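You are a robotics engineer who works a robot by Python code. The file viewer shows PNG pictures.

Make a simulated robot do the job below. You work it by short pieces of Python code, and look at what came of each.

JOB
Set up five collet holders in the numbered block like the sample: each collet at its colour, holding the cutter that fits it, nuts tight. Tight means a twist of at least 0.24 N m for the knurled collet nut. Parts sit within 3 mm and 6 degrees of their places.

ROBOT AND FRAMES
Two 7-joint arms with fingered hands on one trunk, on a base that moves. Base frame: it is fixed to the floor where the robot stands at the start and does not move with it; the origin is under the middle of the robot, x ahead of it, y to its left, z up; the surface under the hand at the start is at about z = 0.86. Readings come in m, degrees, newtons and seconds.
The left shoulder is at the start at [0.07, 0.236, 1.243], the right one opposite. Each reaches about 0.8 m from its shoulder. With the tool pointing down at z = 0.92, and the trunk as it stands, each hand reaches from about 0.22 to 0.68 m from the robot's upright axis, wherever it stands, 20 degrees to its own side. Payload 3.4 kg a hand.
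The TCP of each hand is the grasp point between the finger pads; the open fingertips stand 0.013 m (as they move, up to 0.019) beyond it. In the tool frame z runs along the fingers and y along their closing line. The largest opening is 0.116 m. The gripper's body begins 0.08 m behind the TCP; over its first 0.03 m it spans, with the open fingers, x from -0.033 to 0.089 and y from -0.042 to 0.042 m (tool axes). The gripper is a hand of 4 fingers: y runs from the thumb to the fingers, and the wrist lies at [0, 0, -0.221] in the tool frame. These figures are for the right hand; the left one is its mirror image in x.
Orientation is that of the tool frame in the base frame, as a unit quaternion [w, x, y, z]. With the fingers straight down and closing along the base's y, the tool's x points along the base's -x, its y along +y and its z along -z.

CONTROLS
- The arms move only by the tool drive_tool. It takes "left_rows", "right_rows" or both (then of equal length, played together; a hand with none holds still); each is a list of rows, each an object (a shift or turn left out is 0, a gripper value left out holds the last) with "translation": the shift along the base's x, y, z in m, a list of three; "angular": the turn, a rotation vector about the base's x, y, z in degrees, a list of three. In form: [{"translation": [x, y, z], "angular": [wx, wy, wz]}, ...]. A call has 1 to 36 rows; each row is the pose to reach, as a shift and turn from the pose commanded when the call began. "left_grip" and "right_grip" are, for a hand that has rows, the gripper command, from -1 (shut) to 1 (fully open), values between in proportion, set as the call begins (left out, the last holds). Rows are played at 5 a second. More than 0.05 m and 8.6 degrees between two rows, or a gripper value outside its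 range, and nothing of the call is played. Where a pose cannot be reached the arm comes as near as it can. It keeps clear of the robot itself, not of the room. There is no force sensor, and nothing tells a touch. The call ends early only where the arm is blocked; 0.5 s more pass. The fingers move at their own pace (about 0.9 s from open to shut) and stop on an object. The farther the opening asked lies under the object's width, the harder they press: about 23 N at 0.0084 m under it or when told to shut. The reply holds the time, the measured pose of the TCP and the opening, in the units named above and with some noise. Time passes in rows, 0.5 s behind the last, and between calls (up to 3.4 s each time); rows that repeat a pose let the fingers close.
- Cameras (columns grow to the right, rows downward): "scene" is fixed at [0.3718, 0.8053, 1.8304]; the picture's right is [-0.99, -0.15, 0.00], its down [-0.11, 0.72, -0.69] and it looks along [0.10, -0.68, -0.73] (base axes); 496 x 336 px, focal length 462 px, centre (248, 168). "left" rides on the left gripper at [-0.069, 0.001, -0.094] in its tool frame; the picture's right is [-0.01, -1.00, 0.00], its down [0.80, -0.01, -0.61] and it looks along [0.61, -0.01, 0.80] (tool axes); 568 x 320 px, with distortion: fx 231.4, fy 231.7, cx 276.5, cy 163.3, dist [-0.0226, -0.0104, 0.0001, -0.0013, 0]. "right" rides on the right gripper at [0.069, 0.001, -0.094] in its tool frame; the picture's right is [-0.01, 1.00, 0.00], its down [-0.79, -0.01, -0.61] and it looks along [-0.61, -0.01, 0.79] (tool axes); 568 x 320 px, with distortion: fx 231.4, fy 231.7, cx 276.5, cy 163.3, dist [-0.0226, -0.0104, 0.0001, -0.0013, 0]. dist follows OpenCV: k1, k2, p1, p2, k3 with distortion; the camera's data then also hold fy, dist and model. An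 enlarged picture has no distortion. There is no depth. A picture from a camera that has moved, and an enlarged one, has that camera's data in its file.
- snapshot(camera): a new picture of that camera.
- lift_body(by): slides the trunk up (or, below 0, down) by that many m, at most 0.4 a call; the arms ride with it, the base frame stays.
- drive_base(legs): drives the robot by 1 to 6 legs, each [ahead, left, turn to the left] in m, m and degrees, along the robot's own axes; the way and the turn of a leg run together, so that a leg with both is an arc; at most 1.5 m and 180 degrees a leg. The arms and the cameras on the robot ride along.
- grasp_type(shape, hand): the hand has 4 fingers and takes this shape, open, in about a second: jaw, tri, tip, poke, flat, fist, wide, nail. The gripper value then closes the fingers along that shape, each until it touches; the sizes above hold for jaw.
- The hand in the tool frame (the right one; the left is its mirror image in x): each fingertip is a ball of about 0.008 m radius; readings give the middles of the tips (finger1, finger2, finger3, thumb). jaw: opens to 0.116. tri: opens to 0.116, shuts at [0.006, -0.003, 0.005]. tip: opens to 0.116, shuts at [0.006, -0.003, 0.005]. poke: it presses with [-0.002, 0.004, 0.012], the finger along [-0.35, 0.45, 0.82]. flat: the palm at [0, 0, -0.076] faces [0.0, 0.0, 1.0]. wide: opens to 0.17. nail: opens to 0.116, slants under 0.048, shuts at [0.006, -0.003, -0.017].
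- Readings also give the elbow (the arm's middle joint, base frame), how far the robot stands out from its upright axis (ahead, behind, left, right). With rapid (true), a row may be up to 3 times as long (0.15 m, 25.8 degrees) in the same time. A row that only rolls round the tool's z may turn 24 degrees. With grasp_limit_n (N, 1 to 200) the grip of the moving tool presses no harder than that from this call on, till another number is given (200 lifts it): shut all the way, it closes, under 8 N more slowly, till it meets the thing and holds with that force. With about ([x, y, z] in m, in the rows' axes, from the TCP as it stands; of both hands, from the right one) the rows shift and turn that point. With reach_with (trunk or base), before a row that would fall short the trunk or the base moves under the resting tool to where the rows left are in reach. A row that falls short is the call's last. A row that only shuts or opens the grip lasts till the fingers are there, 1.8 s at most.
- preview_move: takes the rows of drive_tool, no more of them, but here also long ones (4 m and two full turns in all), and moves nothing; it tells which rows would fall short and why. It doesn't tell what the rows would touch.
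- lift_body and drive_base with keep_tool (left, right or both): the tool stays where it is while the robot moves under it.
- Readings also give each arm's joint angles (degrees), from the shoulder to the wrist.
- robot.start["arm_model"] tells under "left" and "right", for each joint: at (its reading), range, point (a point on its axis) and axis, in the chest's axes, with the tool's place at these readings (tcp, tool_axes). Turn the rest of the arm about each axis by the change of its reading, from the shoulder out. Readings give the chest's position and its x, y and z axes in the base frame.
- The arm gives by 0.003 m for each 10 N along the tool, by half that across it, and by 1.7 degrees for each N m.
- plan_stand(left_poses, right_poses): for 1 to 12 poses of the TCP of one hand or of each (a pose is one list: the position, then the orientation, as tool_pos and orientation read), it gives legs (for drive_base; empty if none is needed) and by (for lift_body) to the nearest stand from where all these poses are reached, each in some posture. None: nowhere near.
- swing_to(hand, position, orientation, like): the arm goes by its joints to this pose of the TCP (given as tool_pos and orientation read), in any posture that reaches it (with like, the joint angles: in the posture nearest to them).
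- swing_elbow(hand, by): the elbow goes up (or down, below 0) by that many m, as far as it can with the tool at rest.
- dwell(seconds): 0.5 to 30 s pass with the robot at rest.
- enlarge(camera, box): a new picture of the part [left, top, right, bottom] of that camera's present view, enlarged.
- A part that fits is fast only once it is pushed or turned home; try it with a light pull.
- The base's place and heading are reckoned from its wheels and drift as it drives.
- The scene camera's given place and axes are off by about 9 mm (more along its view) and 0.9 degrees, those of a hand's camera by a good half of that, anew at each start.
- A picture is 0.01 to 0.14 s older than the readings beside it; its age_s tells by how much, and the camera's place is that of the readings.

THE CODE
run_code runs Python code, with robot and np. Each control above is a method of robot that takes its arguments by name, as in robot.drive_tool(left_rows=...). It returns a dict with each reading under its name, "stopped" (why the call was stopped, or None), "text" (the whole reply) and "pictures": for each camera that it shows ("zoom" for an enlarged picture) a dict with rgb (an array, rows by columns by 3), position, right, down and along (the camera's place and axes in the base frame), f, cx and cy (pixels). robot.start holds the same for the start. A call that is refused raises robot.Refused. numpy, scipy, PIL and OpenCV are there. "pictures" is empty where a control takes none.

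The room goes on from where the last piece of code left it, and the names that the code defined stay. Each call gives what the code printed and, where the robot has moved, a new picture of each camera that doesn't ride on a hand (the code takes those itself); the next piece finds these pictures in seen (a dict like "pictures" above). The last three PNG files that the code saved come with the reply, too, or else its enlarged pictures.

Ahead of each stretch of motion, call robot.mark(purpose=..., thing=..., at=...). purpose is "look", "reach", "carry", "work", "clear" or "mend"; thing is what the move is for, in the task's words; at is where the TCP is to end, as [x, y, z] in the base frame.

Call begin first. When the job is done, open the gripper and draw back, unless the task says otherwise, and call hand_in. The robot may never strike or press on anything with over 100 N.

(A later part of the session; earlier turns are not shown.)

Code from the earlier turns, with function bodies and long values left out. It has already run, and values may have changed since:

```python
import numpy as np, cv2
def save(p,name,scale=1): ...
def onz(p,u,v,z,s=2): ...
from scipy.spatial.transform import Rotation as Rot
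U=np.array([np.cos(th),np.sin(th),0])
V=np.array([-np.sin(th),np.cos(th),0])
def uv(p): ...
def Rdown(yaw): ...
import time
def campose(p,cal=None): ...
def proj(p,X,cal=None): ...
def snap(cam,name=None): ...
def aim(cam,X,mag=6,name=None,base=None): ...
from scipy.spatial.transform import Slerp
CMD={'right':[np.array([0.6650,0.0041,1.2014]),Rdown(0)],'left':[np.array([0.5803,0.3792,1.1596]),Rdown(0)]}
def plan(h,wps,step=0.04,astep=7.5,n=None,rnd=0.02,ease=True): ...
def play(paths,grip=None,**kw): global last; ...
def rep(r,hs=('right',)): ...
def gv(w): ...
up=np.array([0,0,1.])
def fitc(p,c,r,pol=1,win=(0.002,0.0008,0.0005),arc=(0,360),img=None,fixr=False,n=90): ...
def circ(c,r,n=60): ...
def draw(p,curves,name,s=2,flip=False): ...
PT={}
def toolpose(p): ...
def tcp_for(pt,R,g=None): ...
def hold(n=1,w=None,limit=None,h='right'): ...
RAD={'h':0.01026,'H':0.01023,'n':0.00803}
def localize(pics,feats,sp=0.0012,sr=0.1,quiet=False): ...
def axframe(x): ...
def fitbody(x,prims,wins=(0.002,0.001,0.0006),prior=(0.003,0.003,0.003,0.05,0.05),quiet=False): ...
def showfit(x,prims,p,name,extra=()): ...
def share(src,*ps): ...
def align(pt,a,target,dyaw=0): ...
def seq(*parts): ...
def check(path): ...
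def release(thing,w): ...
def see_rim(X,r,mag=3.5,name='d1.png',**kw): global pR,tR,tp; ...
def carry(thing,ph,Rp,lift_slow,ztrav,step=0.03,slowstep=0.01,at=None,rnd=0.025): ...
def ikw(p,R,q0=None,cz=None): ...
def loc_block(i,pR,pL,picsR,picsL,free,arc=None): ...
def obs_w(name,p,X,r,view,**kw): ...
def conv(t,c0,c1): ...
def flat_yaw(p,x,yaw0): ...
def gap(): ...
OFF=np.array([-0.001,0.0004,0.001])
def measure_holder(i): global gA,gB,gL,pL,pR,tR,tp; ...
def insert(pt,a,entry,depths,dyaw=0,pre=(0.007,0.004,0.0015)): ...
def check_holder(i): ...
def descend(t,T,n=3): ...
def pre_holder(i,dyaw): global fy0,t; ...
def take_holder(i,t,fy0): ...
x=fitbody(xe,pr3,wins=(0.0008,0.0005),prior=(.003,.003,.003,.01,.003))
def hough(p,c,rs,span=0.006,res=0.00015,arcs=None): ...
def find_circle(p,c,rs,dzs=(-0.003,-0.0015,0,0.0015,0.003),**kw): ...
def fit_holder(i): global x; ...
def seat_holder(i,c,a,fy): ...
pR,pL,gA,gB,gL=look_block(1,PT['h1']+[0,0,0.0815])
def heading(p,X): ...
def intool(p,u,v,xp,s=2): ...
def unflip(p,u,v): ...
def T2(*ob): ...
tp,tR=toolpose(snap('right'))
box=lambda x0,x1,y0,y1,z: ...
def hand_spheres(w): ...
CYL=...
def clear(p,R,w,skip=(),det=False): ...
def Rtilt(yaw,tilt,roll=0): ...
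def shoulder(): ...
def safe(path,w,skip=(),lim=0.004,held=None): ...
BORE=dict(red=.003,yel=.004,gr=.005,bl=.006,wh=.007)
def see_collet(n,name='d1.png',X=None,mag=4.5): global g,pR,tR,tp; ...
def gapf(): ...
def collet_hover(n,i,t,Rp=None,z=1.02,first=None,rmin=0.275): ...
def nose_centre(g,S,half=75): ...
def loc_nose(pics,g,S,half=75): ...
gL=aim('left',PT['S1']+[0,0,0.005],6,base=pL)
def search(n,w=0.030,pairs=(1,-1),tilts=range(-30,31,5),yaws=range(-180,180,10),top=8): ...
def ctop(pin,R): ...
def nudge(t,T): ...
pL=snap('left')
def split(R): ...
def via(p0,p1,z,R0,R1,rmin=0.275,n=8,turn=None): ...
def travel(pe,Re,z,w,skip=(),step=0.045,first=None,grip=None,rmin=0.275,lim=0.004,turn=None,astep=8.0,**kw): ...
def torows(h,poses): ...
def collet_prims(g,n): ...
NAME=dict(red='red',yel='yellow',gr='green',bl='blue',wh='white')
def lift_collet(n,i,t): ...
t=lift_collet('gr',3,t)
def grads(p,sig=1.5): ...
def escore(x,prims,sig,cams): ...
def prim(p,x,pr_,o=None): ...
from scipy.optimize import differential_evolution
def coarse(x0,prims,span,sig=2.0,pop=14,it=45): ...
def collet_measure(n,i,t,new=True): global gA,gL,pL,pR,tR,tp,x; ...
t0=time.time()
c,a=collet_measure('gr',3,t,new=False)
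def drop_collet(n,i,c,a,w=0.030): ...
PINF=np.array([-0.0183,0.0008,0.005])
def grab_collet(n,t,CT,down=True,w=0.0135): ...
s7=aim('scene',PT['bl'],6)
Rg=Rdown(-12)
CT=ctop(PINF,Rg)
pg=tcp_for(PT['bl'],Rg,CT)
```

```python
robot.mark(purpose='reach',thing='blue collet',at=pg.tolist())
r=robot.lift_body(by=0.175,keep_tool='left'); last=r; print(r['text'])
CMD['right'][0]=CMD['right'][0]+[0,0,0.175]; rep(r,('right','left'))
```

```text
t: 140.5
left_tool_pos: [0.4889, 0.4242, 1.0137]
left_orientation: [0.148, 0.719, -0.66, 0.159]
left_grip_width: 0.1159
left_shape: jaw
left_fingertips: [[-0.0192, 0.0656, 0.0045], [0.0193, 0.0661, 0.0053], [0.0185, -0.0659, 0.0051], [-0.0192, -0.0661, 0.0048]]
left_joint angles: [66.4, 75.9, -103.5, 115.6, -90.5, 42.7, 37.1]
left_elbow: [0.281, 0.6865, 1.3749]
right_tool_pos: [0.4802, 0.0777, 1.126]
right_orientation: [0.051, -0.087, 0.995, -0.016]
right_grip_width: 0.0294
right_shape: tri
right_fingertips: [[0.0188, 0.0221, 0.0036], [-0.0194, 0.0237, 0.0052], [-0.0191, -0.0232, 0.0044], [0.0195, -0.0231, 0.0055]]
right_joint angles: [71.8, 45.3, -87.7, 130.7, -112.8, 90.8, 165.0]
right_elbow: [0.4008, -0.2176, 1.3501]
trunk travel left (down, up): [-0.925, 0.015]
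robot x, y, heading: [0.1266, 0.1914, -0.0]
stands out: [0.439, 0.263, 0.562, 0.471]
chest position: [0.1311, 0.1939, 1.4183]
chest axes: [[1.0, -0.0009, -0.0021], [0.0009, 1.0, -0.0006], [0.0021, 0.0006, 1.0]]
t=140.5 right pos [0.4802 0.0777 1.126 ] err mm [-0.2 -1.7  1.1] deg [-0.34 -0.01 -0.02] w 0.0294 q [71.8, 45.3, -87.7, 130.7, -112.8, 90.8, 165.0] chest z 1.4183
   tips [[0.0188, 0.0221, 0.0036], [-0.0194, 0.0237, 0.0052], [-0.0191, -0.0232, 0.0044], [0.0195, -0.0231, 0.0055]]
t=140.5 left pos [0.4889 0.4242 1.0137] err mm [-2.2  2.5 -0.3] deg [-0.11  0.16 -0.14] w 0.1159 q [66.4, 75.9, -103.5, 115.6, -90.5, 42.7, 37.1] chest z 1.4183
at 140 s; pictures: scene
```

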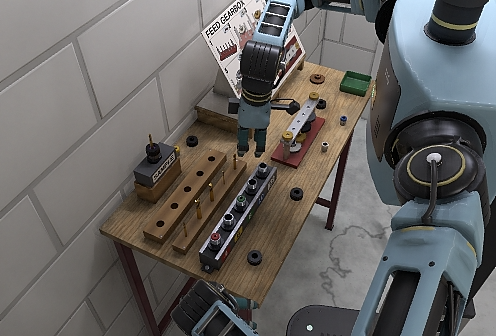

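```python
def travel(pe,Re,z,w,skip=(),step=0.045,first=None,grip=None,rmin=0.275,lim=0.004,turn=None,astep=8.0,**kw):
    p0,R0=CMD['right']; parts=[]
    if first: parts.append(([(p0+[0,0,first[0]],None)],dict(step=first[1],ease=False)))
    up_=[([p0[0],p0[1],z],None)] if z>p0[2]+(first[0] if first else 0)+0.002 else []
    vs=via(p0,pe,z,R0,Re,rmin,turn=turn)
    if p0[2]>z: vs=[([q[0],q[1],p0[2]+(z-p0[2])*(k+1)/len(vs)],R) for k,(q,R) in enumerate(vs)]
    parts.append((up_+vs+[(pe,Re)],dict(step=step,rnd=0.025,astep=astep)))
    path=seq(*parts); safe(path,w,skip,lim)
    if len(path)>36: raise RuntimeError('too many rows')
    check(path); return play({'right':path},None if grip is None else {'right':gv(grip)},**kw)
Rg=Rdown(-12); CT=ctop(PINF,Rg); pg=tcp_for(PT['bl'],Rg,CT)
travel(pg+[0,0,0.028],Rg,1.0,0.030,skip=('bl',),rmin=0.26)
t=see_collet('bl'); save(pR,'r.png',2)
```

```text
clearance (0.0362, 'knobR', array([ 0.306, -0.283,  1.02 ])) rows 16
t=145.1 right pos [ 0.2224 -0.319   0.9174] err mm [-3.3  2.4  0.6] deg [-0.   -0.    0.07] w 0.0294 q [52.7, 105.9, -128.8, 106.7, -114.6, 16.2, 117.2] chest z 1.4162
   tips [[0.0188, 0.0221, 0.0036], [-0.0194, 0.0237, 0.0052], [-0.0191, -0.0232, 0.0044], [0.0195, -0.0231, 0.0055]]
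top [ 0.242  -0.3276  0.8911] tilt deg [-0.  0.] res mm [(-0.05, 48), (0.06, 22), (0.04, 24), (-0.1, 20), (-0.09, 20)]
in tool [-20.07  -2.8   26.36] seen-cmd [-0.0027  0.0007  0.0006]
at 145 s; pictures: scene, d1.png, r.png
```

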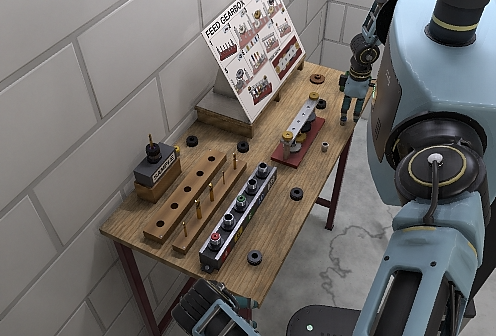

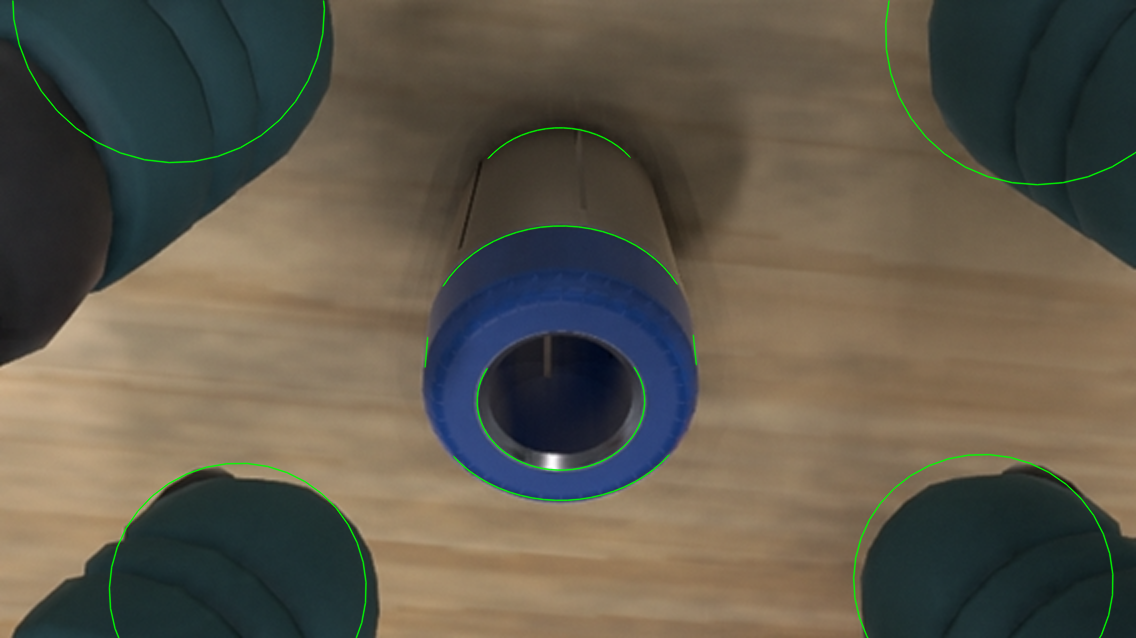

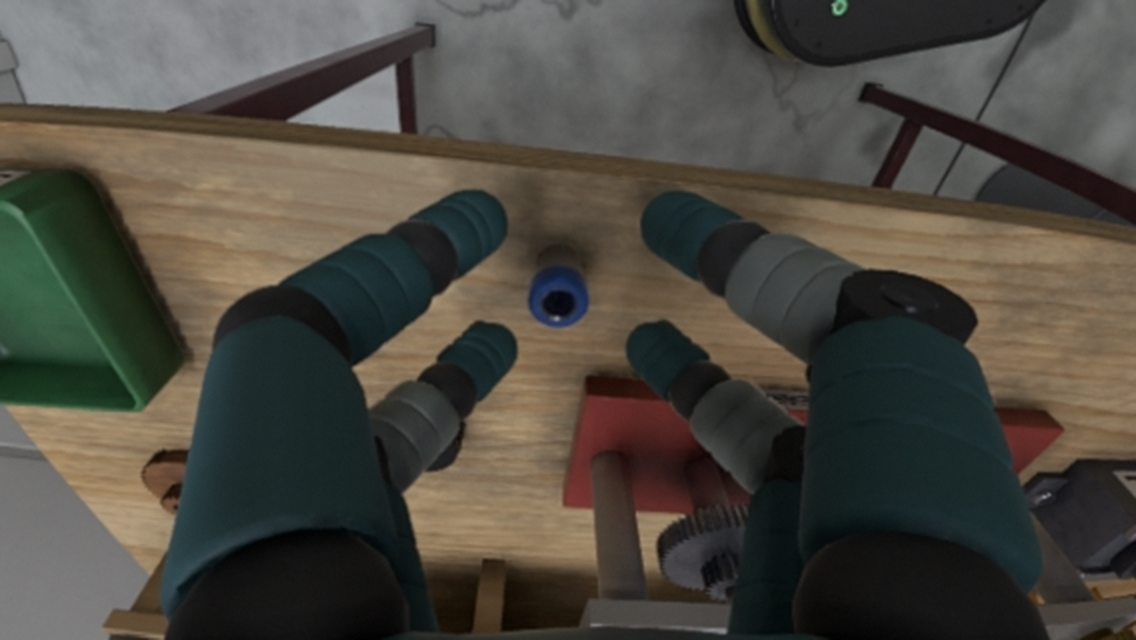

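```python
t=grab_collet('bl',t,CT)
t=lift_collet('bl',4,t)
pL=snap('left'); g=aim('left',tp+tR@t,6,base=pL); draw(g,[],'d2.png',flip=True)
```

```text
t=146.3 right pos [ 0.225  -0.326   0.8929] err mm [-1.7 -0.7  2.2] deg [-0.   -0.    0.07] w 0.0294 q [49.3, 97.3, -130.3, 99.5, -117.2, 10.3, 124.6] chest z 1.4206
   tips [[0.0188, 0.0221, 0.0036], [-0.0194, 0.0237, 0.0052], [-0.0191, -0.0232, 0.0044], [0.0195, -0.0231, 0.0055]]
top [ 0.24   -0.3276  0.8902] tilt deg [-0.  0.] res mm [(-0.04, 48), (0.14, 22), (0.05, 24), (-0.07, 20), (-0.12, 20)]
in tool [-16.13   2.73   1.1 ] seen-cmd [-0.0031 -0.0017  0.0006]
miss [2.17 1.93 0.8 ]
t=146.9 right pos [ 0.2251 -0.324   0.8914] err mm [ 0.1 -1.1  1.5] deg [-0.   -0.    0.07] w 0.0294 q [50.2, 97.0, -131.5, 99.7, -120.1, 10.2, 127.7] chest z 1.4206
   tips [[0.0188, 0.0221, 0.0036], [-0.0194, 0.0237, 0.0052], [-0.0191, -0.0232, 0.0044], [0.0195, -0.0231, 0.0055]]
top [ 0.2414 -0.3278  0.8907] tilt deg [-0.  0.] res mm [(-0.08, 48), (0.15, 22), (0.03, 24), (-0.01, 20), (-0.04, 20)]
in tool [-17.84   0.93  -0.57] seen-cmd [-0.0012 -0.0021  0.0002]
miss [ 0.46  0.13 -0.87]
t=148.4 right pos [ 0.2248 -0.3238  0.8916] err mm [-0.2 -0.9  1.7] deg [-0.   -0.    0.07] w 0.0124 q [50.2, 97.1, -131.5, 99.7, -120.2, 10.2, 127.7] chest z 1.4206
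   tips [[0.0193, 0.0137, 0.004], [-0.0193, 0.0158, 0.0046], [-0.0195, -0.0174, 0.0048], [0.0187, -0.0143, 0.0043]]
far 17.2 near 12.0
t=149.6 right pos [ 0.2242 -0.3234  0.9156] err mm [-0.8 -0.5  1.7] deg [-0.   -0.    0.07] w 0.0124 q [47.9, 103.1, -125.9, 104.7, -114.3, 13.8, 119.0] chest z 1.4206
   tips [[0.0193, 0.0137, 0.004], [-0.0193, 0.0158, 0.0046], [-0.0192, -0.0157, 0.0051], [0.0187, -0.0143, 0.0043]]
far 15.5 near 12.0
top [ 0.2421 -0.3268  0.9148] tilt deg [-0.  0.] res mm [(-0.08, 48), (0.1, 22), (0.01, 24), (0.03, 20), (-0.33, 20)]
in tool [-17.77   0.86  -0.75] seen-cmd [-0.0005 -0.0011  0.0001]
at 150 s; pictures: scene, d3.png, d1.png, d2.png
```

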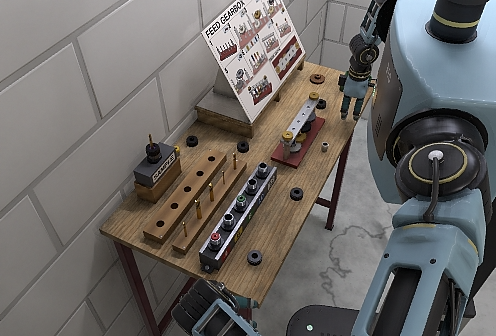

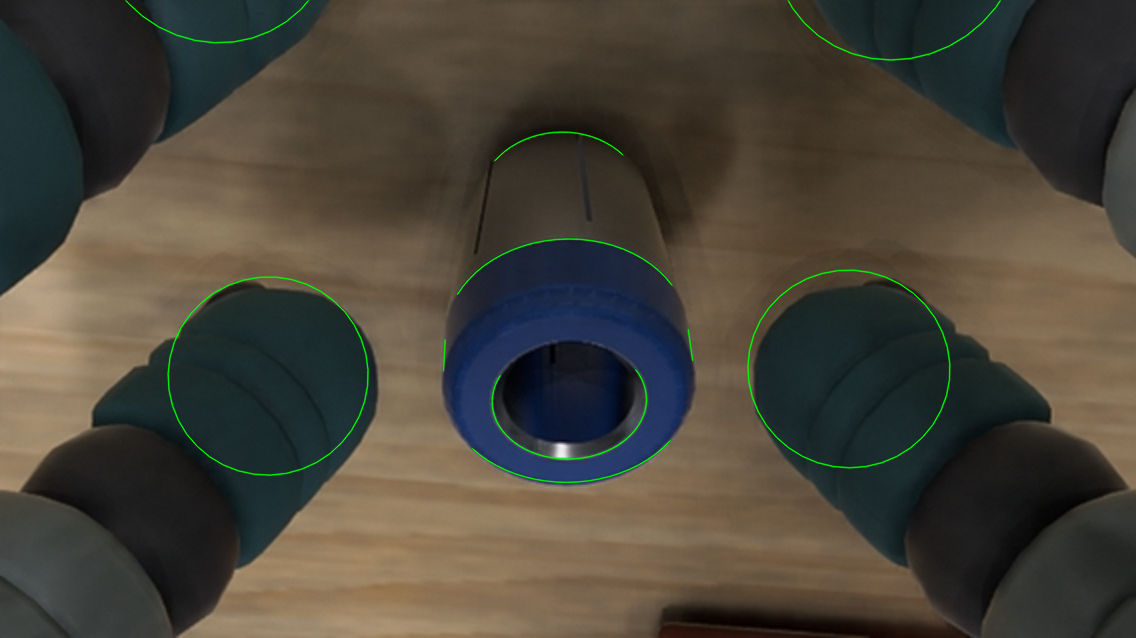

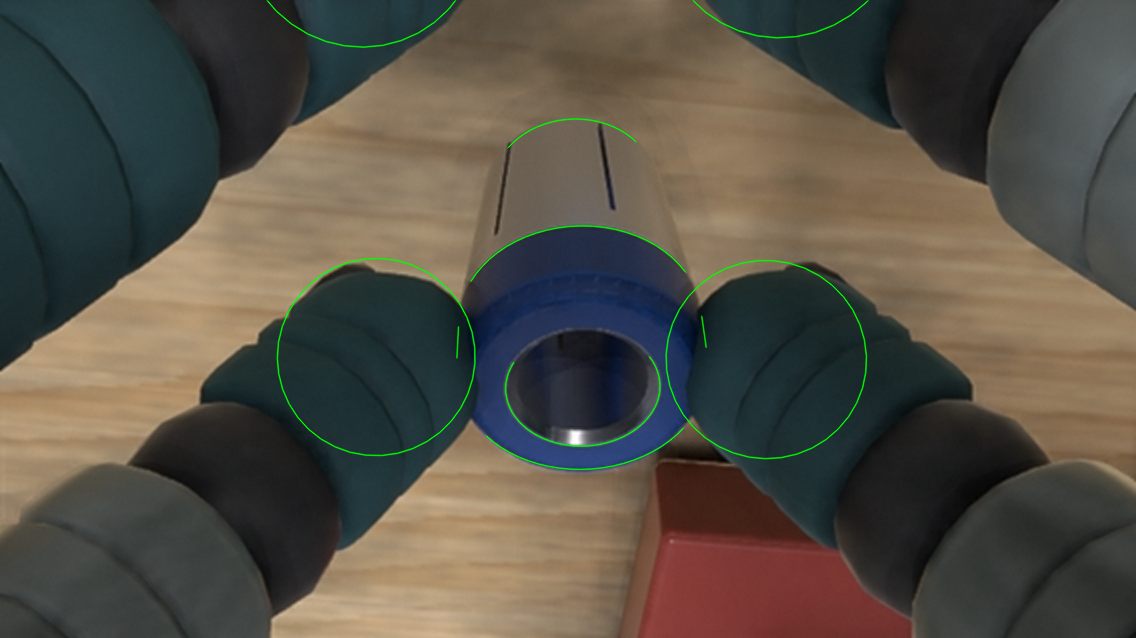

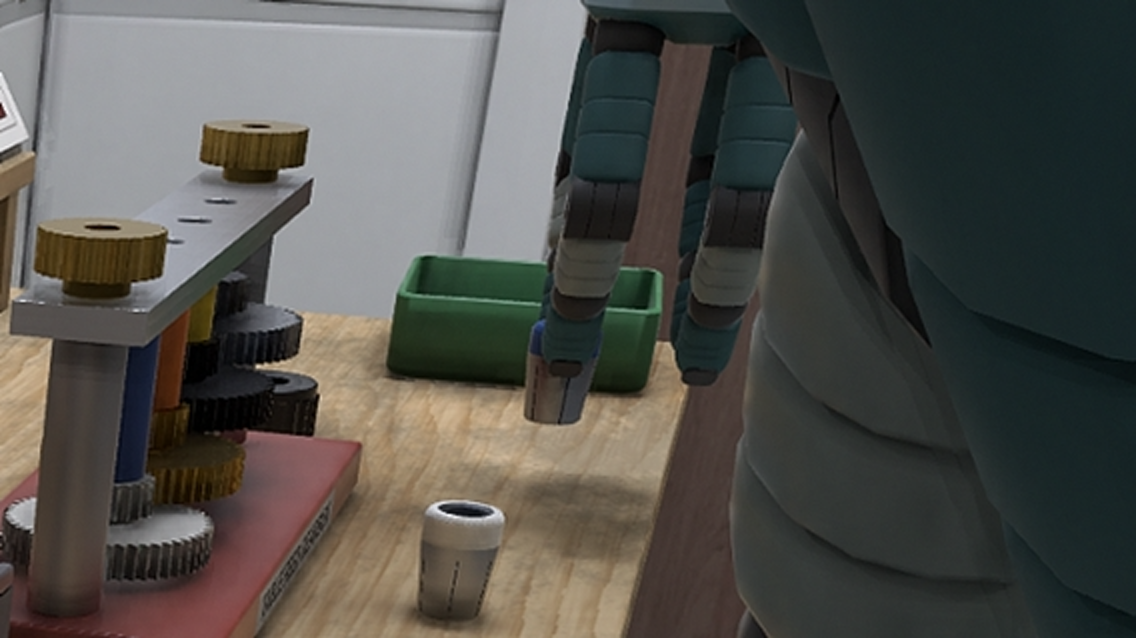

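```python
_plan=plan
def plan(h,wps,step=0.04,astep=7.5,n=None,rnd=0.02,ease=True):
    path=_plan(h,wps,step,astep,n,rnd,ease)
    if ease and n is None and len(path)>4:   # softer arrival
        (pa,Ra),(pb,Rb)=path[-2:]; path=path[:-1]+[(pa+(pb-pa)*0.85,Slerp([0,1],Rot.from_matrix([Ra,Rb]))(0.85).as_matrix()),(pb,Rb)]
    return path
collet_hover('bl',4,t,Rdown(10),rmin=0.24); print(gapf())
c,a=collet_measure('bl',4,t)
```

```text
clearance (0.0211, 'S4', array([0.464, 0.017, 0.971])) rows 18
t=154.7 right pos [0.463  0.0154 0.9726] err mm [-1.1 -1.3  1.4] deg [-0.1  -0.12 -0.02] w 0.0118 q [48.3, 53.1, -88.5, 117.4, -128.1, 74.3, 149.5] chest z 1.4181
   tips [[0.0186, 0.0146, 0.0055], [-0.0194, 0.0156, 0.0048], [-0.0189, -0.0157, 0.0051], [0.0187, -0.0143, 0.0043]]
15.3
nose shift [0.15 0.45 0.  ]
loc left [ 0. -0.  0.] [ 1.16  0.17 -0.66] res [ 0. -0.]
top [0.4816 0.0189 0.9711] tilt deg [1.22 0.78] res mm [(0.14, 48), (0.35, 16), (0.22, 20), (0.05, 20), (0.16, 19), (0.35, 19), (0.03, 16)]
bottom-rim mm [ 0.31 -2.33  5.31] top in tool [-19.4   0.8   1.4] seen-cmd [-0.0015 -0.0019  0.0013]
at 155 s; pictures: scene, d1.png, d2.png
```

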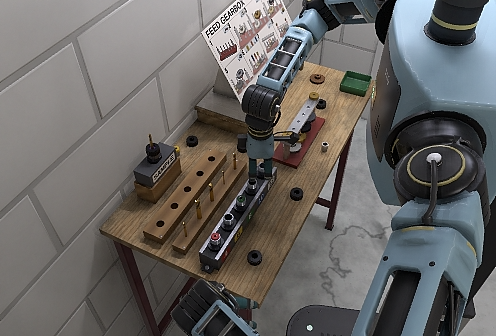

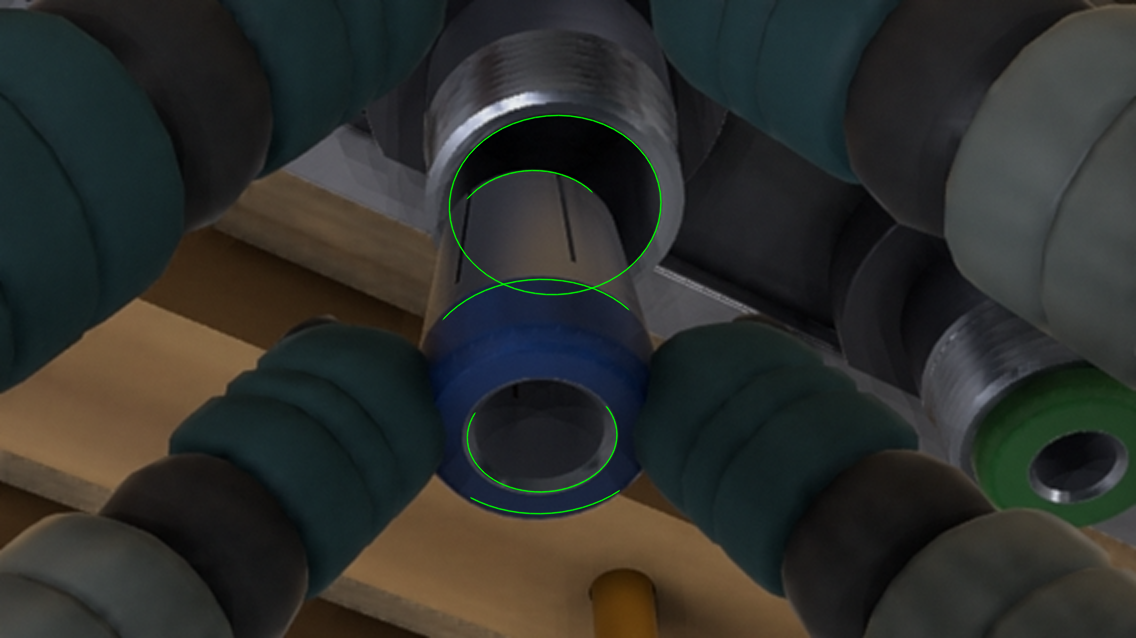

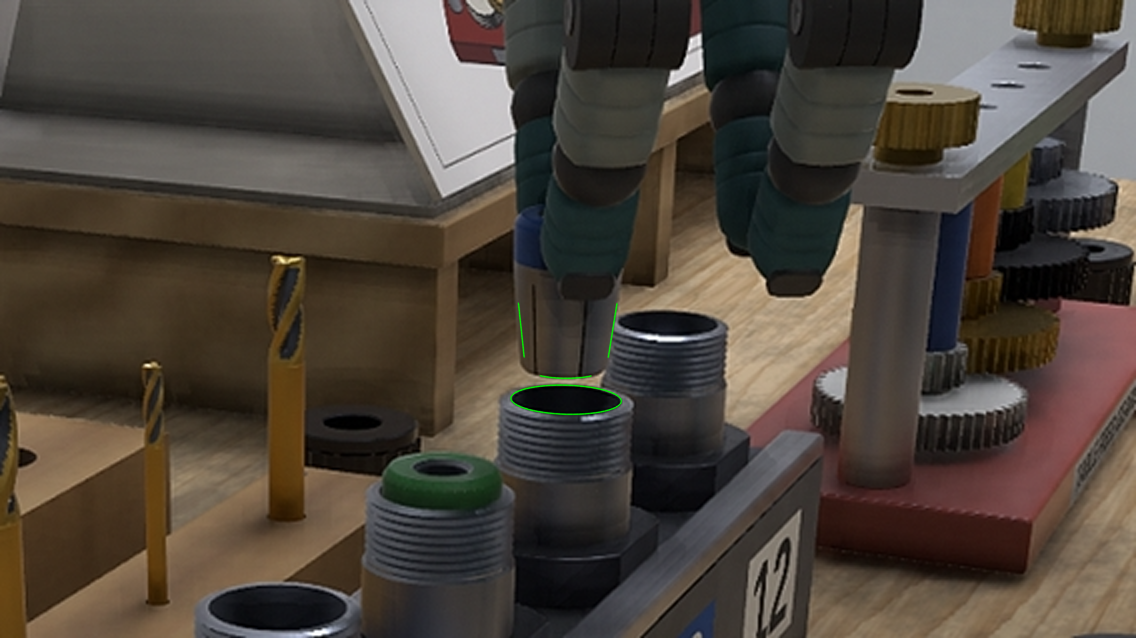

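```python
drop_collet('bl',4,c,a)
import shutil; shutil.copy('d3.png','k1.png')
PT['wh']=np.array([0.2960,-0.1985,0.8905]); CYL['wh']=(*uv(PT['wh'])[:2],.0105,.891)
s7=aim('scene',PT['wh'],6); cw=fitc(s7,find_circle(s7,PT['wh'],[.007,.0099],dzs=(0,),span=0.012),0.007,win=(0.001,0.0006)); print(cw)
assert np.linalg.norm(cw[0]-PT['wh'])<0.005
OFF[:]=[-0.002,-0.0015,0.0003]
Rg=Rdown(-12); CT=ctop(PINF,Rg); pg=tcp_for(PT['wh'],Rg,CT)
robot.mark(purpose='reach',thing='white collet',at=pg.tolist())
travel(pg+[0,0,0.028],Rg,1.003,0.030,skip=('wh','S4'),step=0.04)
t=see_collet('wh')
```

```text
t=156.2 right pos [0.4633 0.0171 0.9516] err mm [-0.5 -1.9  0.7] deg [-0.1  -0.12 -0.02] w 0.0121 q [46.5, 51.0, -89.3, 113.8, -129.9, 72.2, 149.2] chest z 1.4181
   tips [[0.0186, 0.0146, 0.0055], [-0.0194, 0.0156, 0.0048], [-0.0189, -0.0157, 0.0051], [0.0187, -0.0143, 0.0043]]
t=157.3 right pos [0.4634 0.0171 0.9518] err mm [-0.4 -1.9  0.9] deg [-0.1  -0.12 -0.02] w 0.0301 q [46.5, 51.0, -89.3, 113.9, -130.0, 72.1, 149.2] chest z 1.4181
   tips [[0.0193, 0.0226, 0.0048], [-0.019, 0.0228, 0.0044], [-0.0185, -0.0224, 0.004], [0.0188, -0.0227, 0.0054]]
(array([ 0.2953, -0.1966,  0.8905]), np.float64(0.006972003379262864), 0.054760723710444055, 89)
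clearance (0.0183, 'knobL', array([ 0.384, -0.104,  1.003])) rows 14
t=160.6 right pos [ 0.2772 -0.1953  0.9198] err mm [-2.7 -1.3  1.3] deg [ 0.23 -0.02 -0.06] w 0.03 q [34.2, 94.7, -107.5, 123.6, -148.5, 33.4, 163.5] chest z 1.4165
   tips [[0.0193, 0.0226, 0.0048], [-0.0187, 0.0229, 0.0044], [-0.0195, -0.0231, 0.005], [0.0188, -0.0227, 0.0054]]
top [ 0.2938 -0.1981  0.8903] tilt deg [-0. -0.] res mm [(-0.02, 48), (0.02, 22), (-0.02, 24), (0.02, 20), (0.03, 20)]
in tool [-16.99   0.76  27.82] seen-cmd [-0.003  -0.0014 -0.0004]
at 161 s; pictures: scene, d3.png, k1.png, d1.png
```

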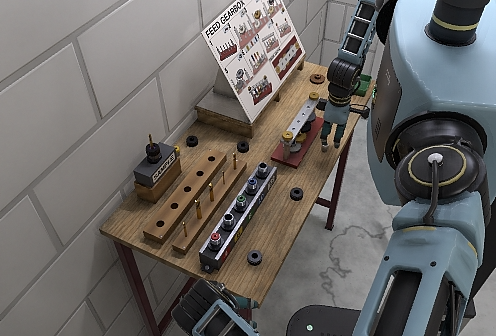

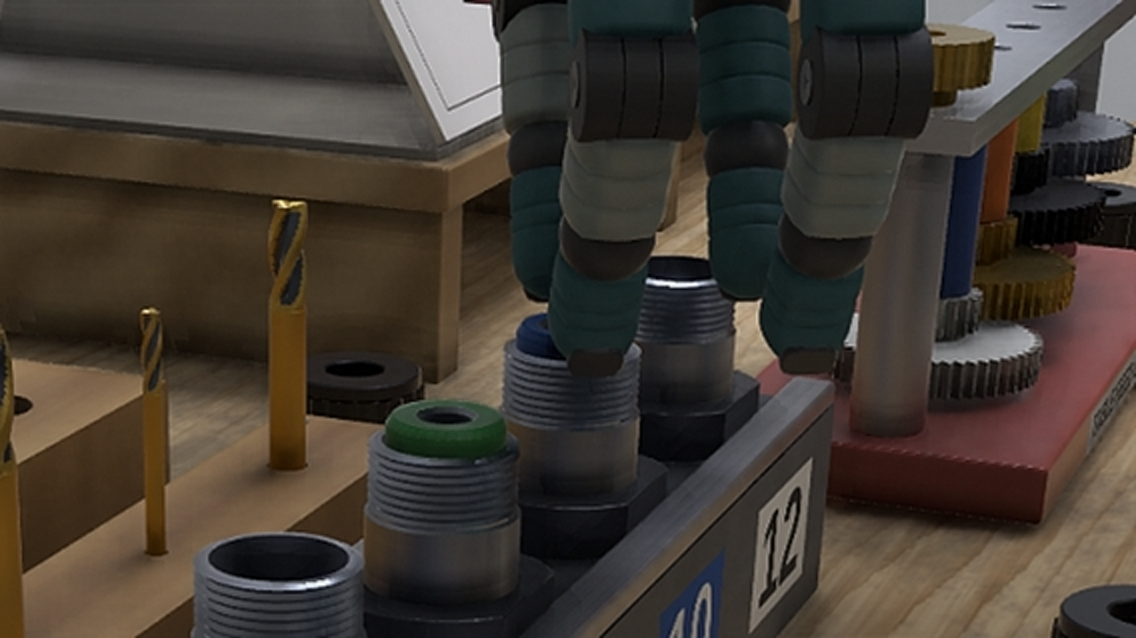

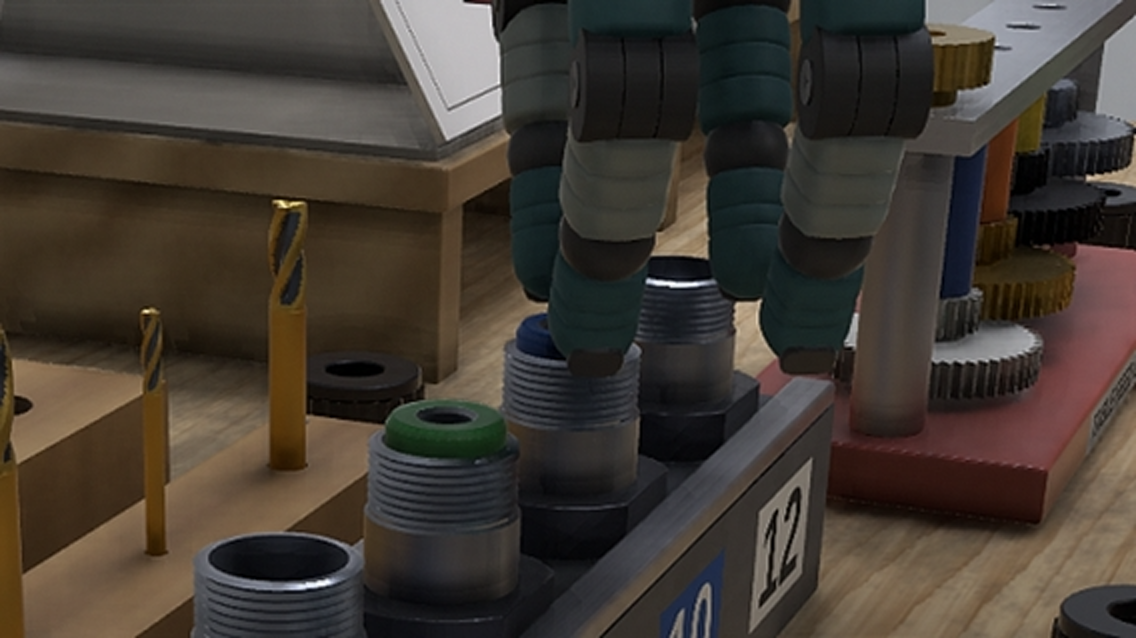

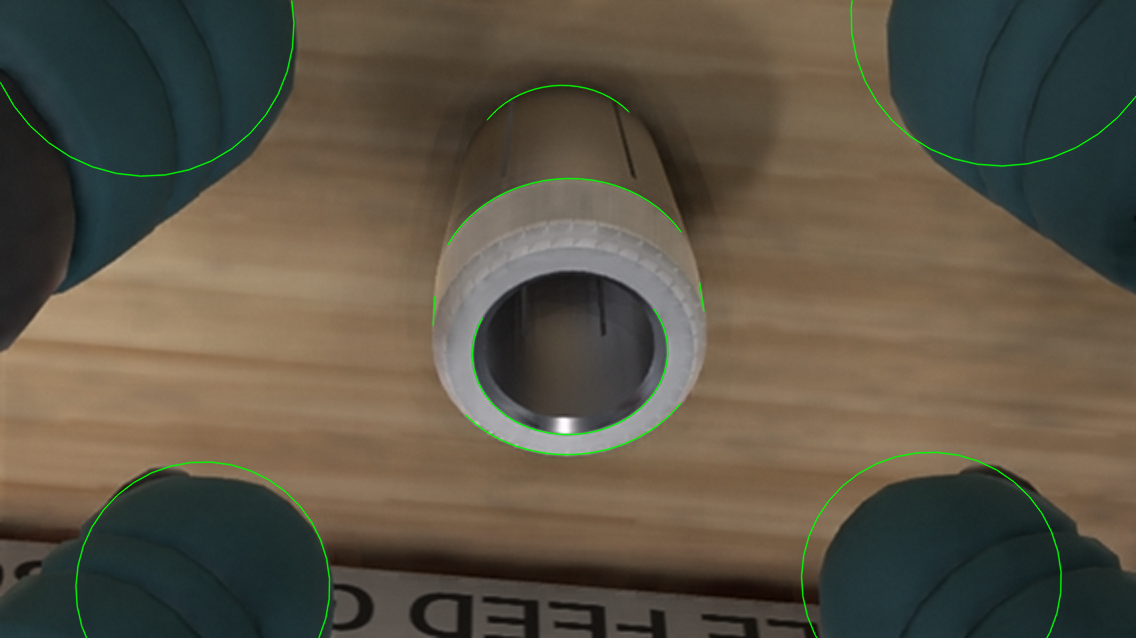

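```python
_play=play
def play(paths,grip=None,**kw):
    if 'right' in paths and len(paths['right'])>1 and np.abs(paths['right'][-1][0]-CMD['right'][0]).max()>0.005: check(paths['right'])
    return _play(paths,grip,**kw)
t=grab_collet('wh',t,CT)
t=lift_collet('wh',5,t)
assert gapf()>14.0 and np.abs(t-CT).max()<0.003
collet_hover('wh',5,t,Rdown(5),z=1.016); print(gapf())
c,a=collet_measure('wh',5,t)
```

```text
t=161.5 right pos [ 0.278  -0.1973  0.8918] err mm [-0.7 -3.7  0.8] deg [ 0.23 -0.02 -0.06] w 0.03 q [32.9, 89.1, -108.6, 117.8, -152.0, 31.5, 168.0] chest z 1.4165
   tips [[0.0193, 0.0226, 0.0048], [-0.0187, 0.0229, 0.0044], [-0.0195, -0.0231, 0.005], [0.0188, -0.0227, 0.0054]]
top [ 0.2944 -0.1999  0.8904] tilt deg [-0.  0.] res mm [(-0.04, 48), (0.14, 22), (0.01, 24), (0.02, 20), (-0.11, 20)]
in tool [-17.27   1.35   0.13] seen-cmd [-0.0015 -0.004  -0.0005]
miss [ 1.03  0.55 -0.17]
t=163.0 right pos [ 0.2779 -0.1974  0.8919] err mm [-0.8 -3.8  0.9] deg [ 0.11 -0.01 -0.06] w 0.0127 q [32.9, 89.1, -108.6, 117.7, -152.1, 31.5, 168.0] chest z 1.4165
   tips [[0.0192, 0.014, 0.005], [-0.0193, 0.0178, 0.0048], [-0.0191, -0.0156, 0.0054], [0.0186, -0.0148, 0.0051]]
far 17.4 near 12.8
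t=164.2 right pos [ 0.2771 -0.1972  0.9141] err mm [-1.6 -3.6 -0.9] deg [ 0.11 -0.01 -0.06] w 0.014 q [33.4, 93.8, -107.3, 122.6, -149.5, 33.0, 164.5] chest z 1.4165
   tips [[0.0194, 0.0148, 0.0045], [-0.0196, 0.014, 0.0049], [-0.0191, -0.0156, 0.0054], [0.0186, -0.0148, 0.0051]]
far 13.6 near 13.6
top [ 0.2938 -0.2     0.9139] tilt deg [-0. -0.] res mm [(-0.05, 48), (0.19, 22), (0.04, 24), (0.13, 20), (-0.27, 16)]
in tool [-17.51   0.59  -0.01] seen-cmd [-0.0021 -0.0033 -0.0011]
Traceback (most recent call last):
  File "code91", line 8, in <module>
    assert gapf()>14.0 and np.abs(t-CT).max()<0.003
           ^^^^^^^^^^^^^^^^^^^^^^^^^^^^^^^^^^^^^^^^
AssertionError
at 164 s; pictures: scene, d3.png, d1.png
```

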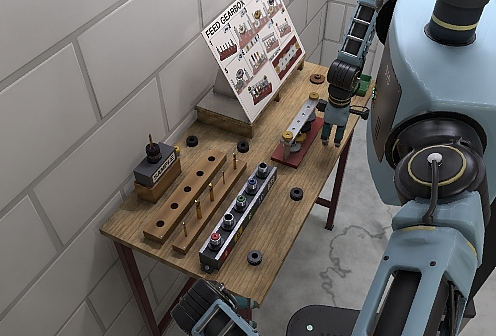

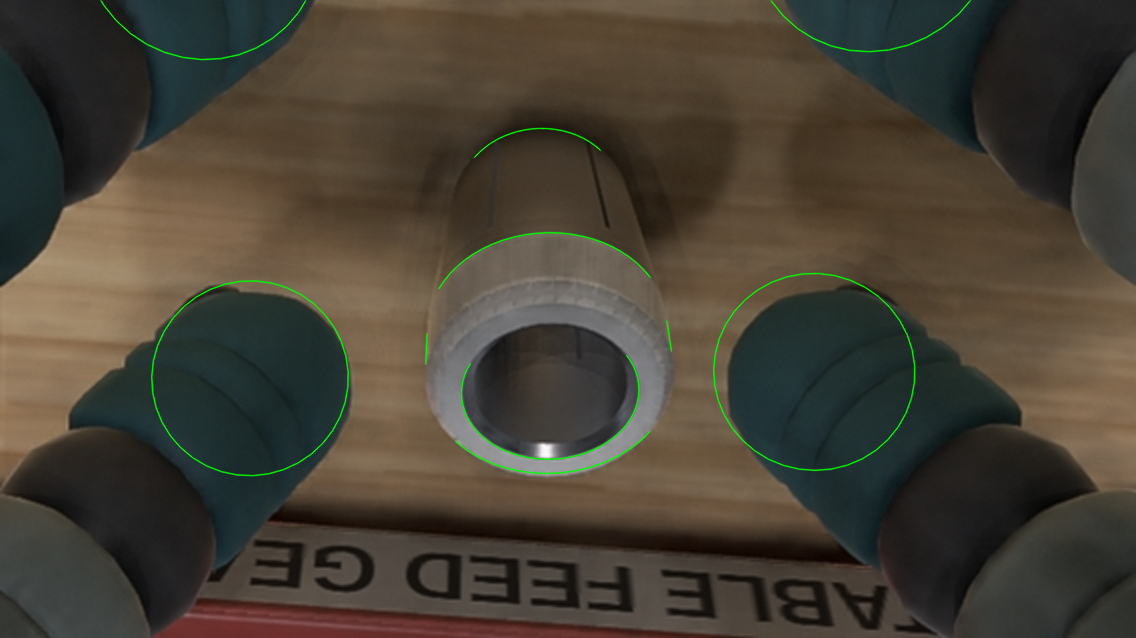

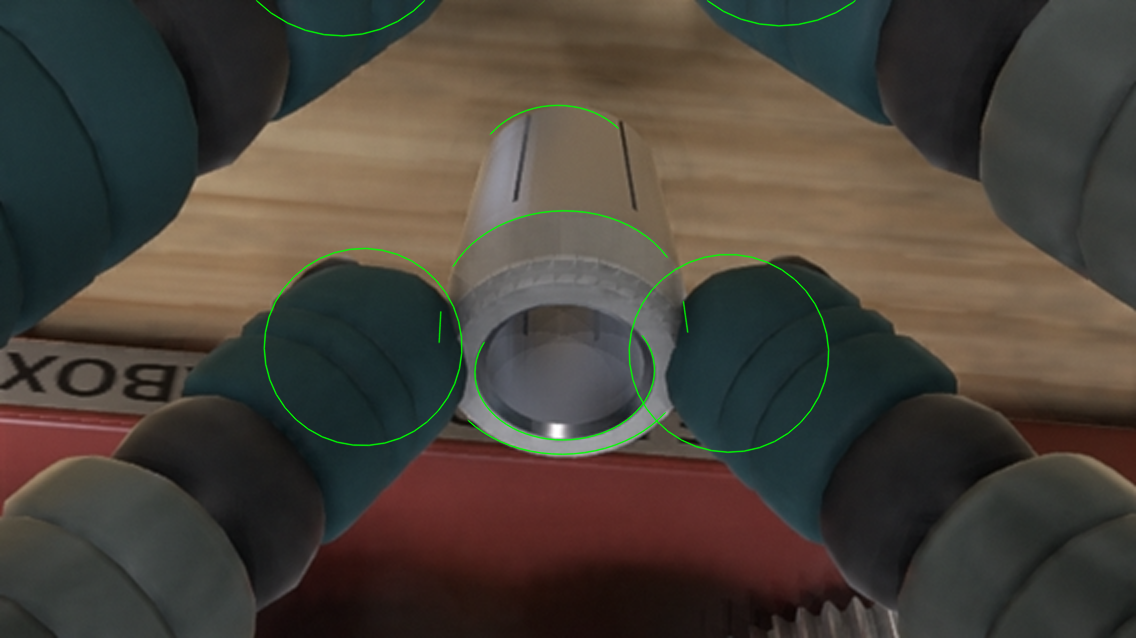

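```python
collet_hover('wh',5,t,Rdown(5),z=1.016); print(gapf())
c,a=collet_measure('wh',5,t)
```

```text
clearance (0.0219, 'S5', array([ 0.444, -0.042,  0.972])) rows 12
t=167.6 right pos [ 0.4415 -0.0422  0.9716] err mm [-2.1 -0.1 -0.4] deg [-0.11 -0.12 -0.3 ] w 0.0129 q [43.8, 65.1, -86.7, 122.0, -128.9, 69.0, 148.9] chest z 1.4206
   tips [[0.0194, 0.0148, 0.0045], [-0.0196, 0.014, 0.0049], [-0.0189, -0.015, 0.0045], [0.0186, -0.0148, 0.0051]]
13.0
nose shift [1.8  0.15 0.  ]
loc left [ 0. -0.  0.] [ 0.91  0.14 -0.74] res [ 0. -0.]
top [ 0.4596 -0.0399  0.9687] tilt deg [ 0.46 -2.4 ] res mm [(-0.02, 43), (0.25, 16), (0.01, 20), (0.04, 20), (-0.03, 20), (0.19, 20), (-0.01, 16)]
bottom-rim mm [-0.83  0.93  2.96] top in tool [-17.8   0.8   1.2] seen-cmd [-0.0017 -0.0001 -0.0021]
at 168 s; pictures: scene, d1.png, d2.png
```

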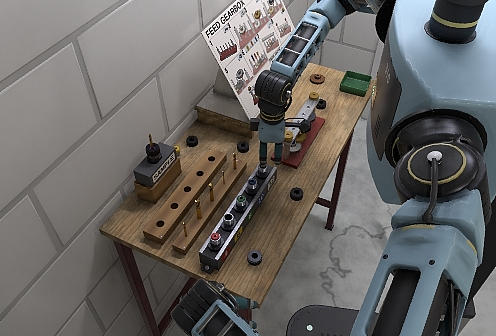

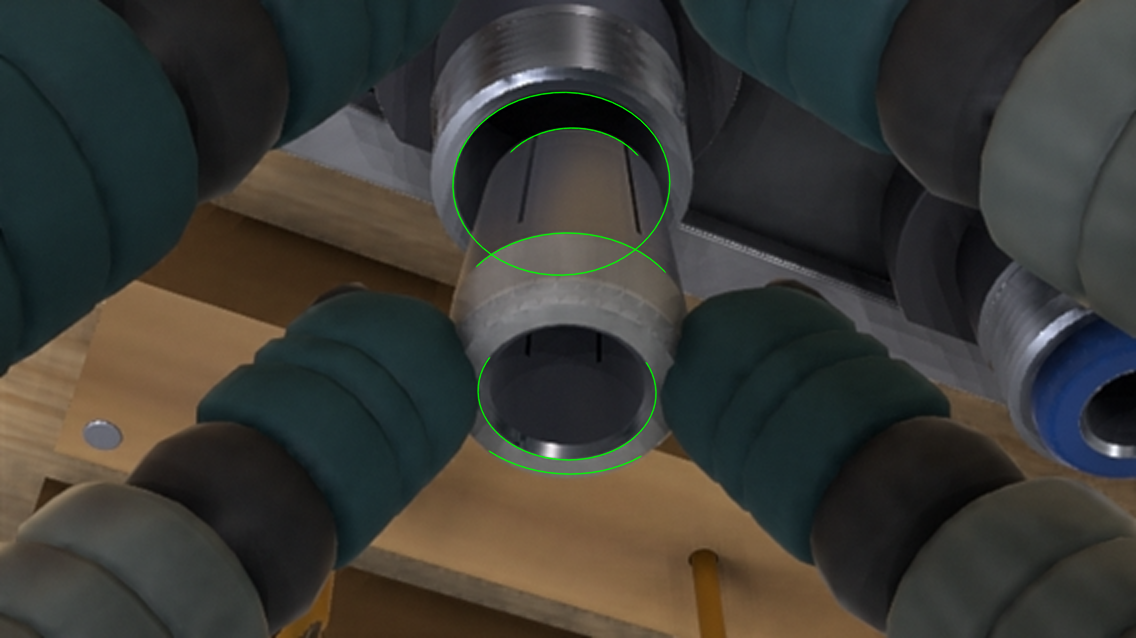

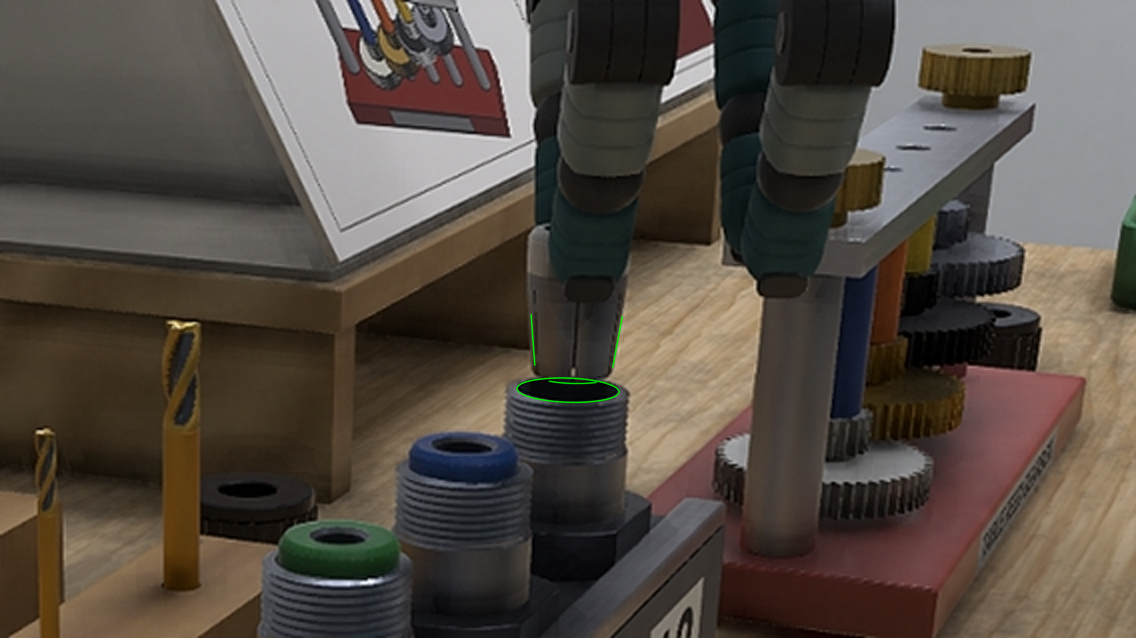

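```python
drop_collet('wh',5,c,a)
pL=snap('left'); gS5=aim('left',PT['S3'],5,base=pL)
localize([pL,gS5],[(gS5,PT['S2'],RAD['H'],dict(fixr=True))],sp=0.002,sr=0.03)
SM=0.7026*U+0.2376*V
gs=aim('left',SM+[0,0,1.0],6,base=pL); share(pL,gs)
draw(gs,[circ(SM+[0,0,z],r) for z,r in ((1.004,.018),(0.988,.019),(0.9725,.02),(0.9625,.02))],'d1.png',flip=True)
gn=aim('left',PT['nA'],6,base=pL); share(pL,gn)
draw(gn,[circ(PT['nA']-[0,0,d],r) for d,r in ((0,.008),(0,.017),(0.016,.019))],'d2.png',flip=True)
```

```text
t=169.2 right pos [ 0.4426 -0.0434  0.9556] err mm [-1.7 -1.5  1.6] deg [ 0.1   0.18 -0.19] w 0.0141 q [42.5, 62.4, -87.5, 118.9, -131.7, 69.2, 150.0] chest z 1.4206
   tips [[0.0194, 0.0148, 0.0045], [-0.019, 0.0154, 0.0033], [-0.0192, -0.0153, 0.0041], [0.0186, -0.0148, 0.0051]]
t=170.3 right pos [ 0.4427 -0.0435  0.9558] err mm [-1.6 -1.6  1.8] deg [ 0.1   0.07 -0.19] w 0.0292 q [42.5, 62.4, -87.5, 118.9, -131.7, 69.2, 150.0] chest z 1.4206
   tips [[0.0189, 0.0232, 0.0052], [-0.0193, 0.0224, 0.0055], [-0.0189, -0.0235, 0.0048], [0.0192, -0.0233, 0.0056]]
loc left [ 0. -0.  0.] [ 1.    0.34 -0.68] res [ 0. -0.]
at 170 s; pictures: scene, d3.png, d1.png, d2.png
```

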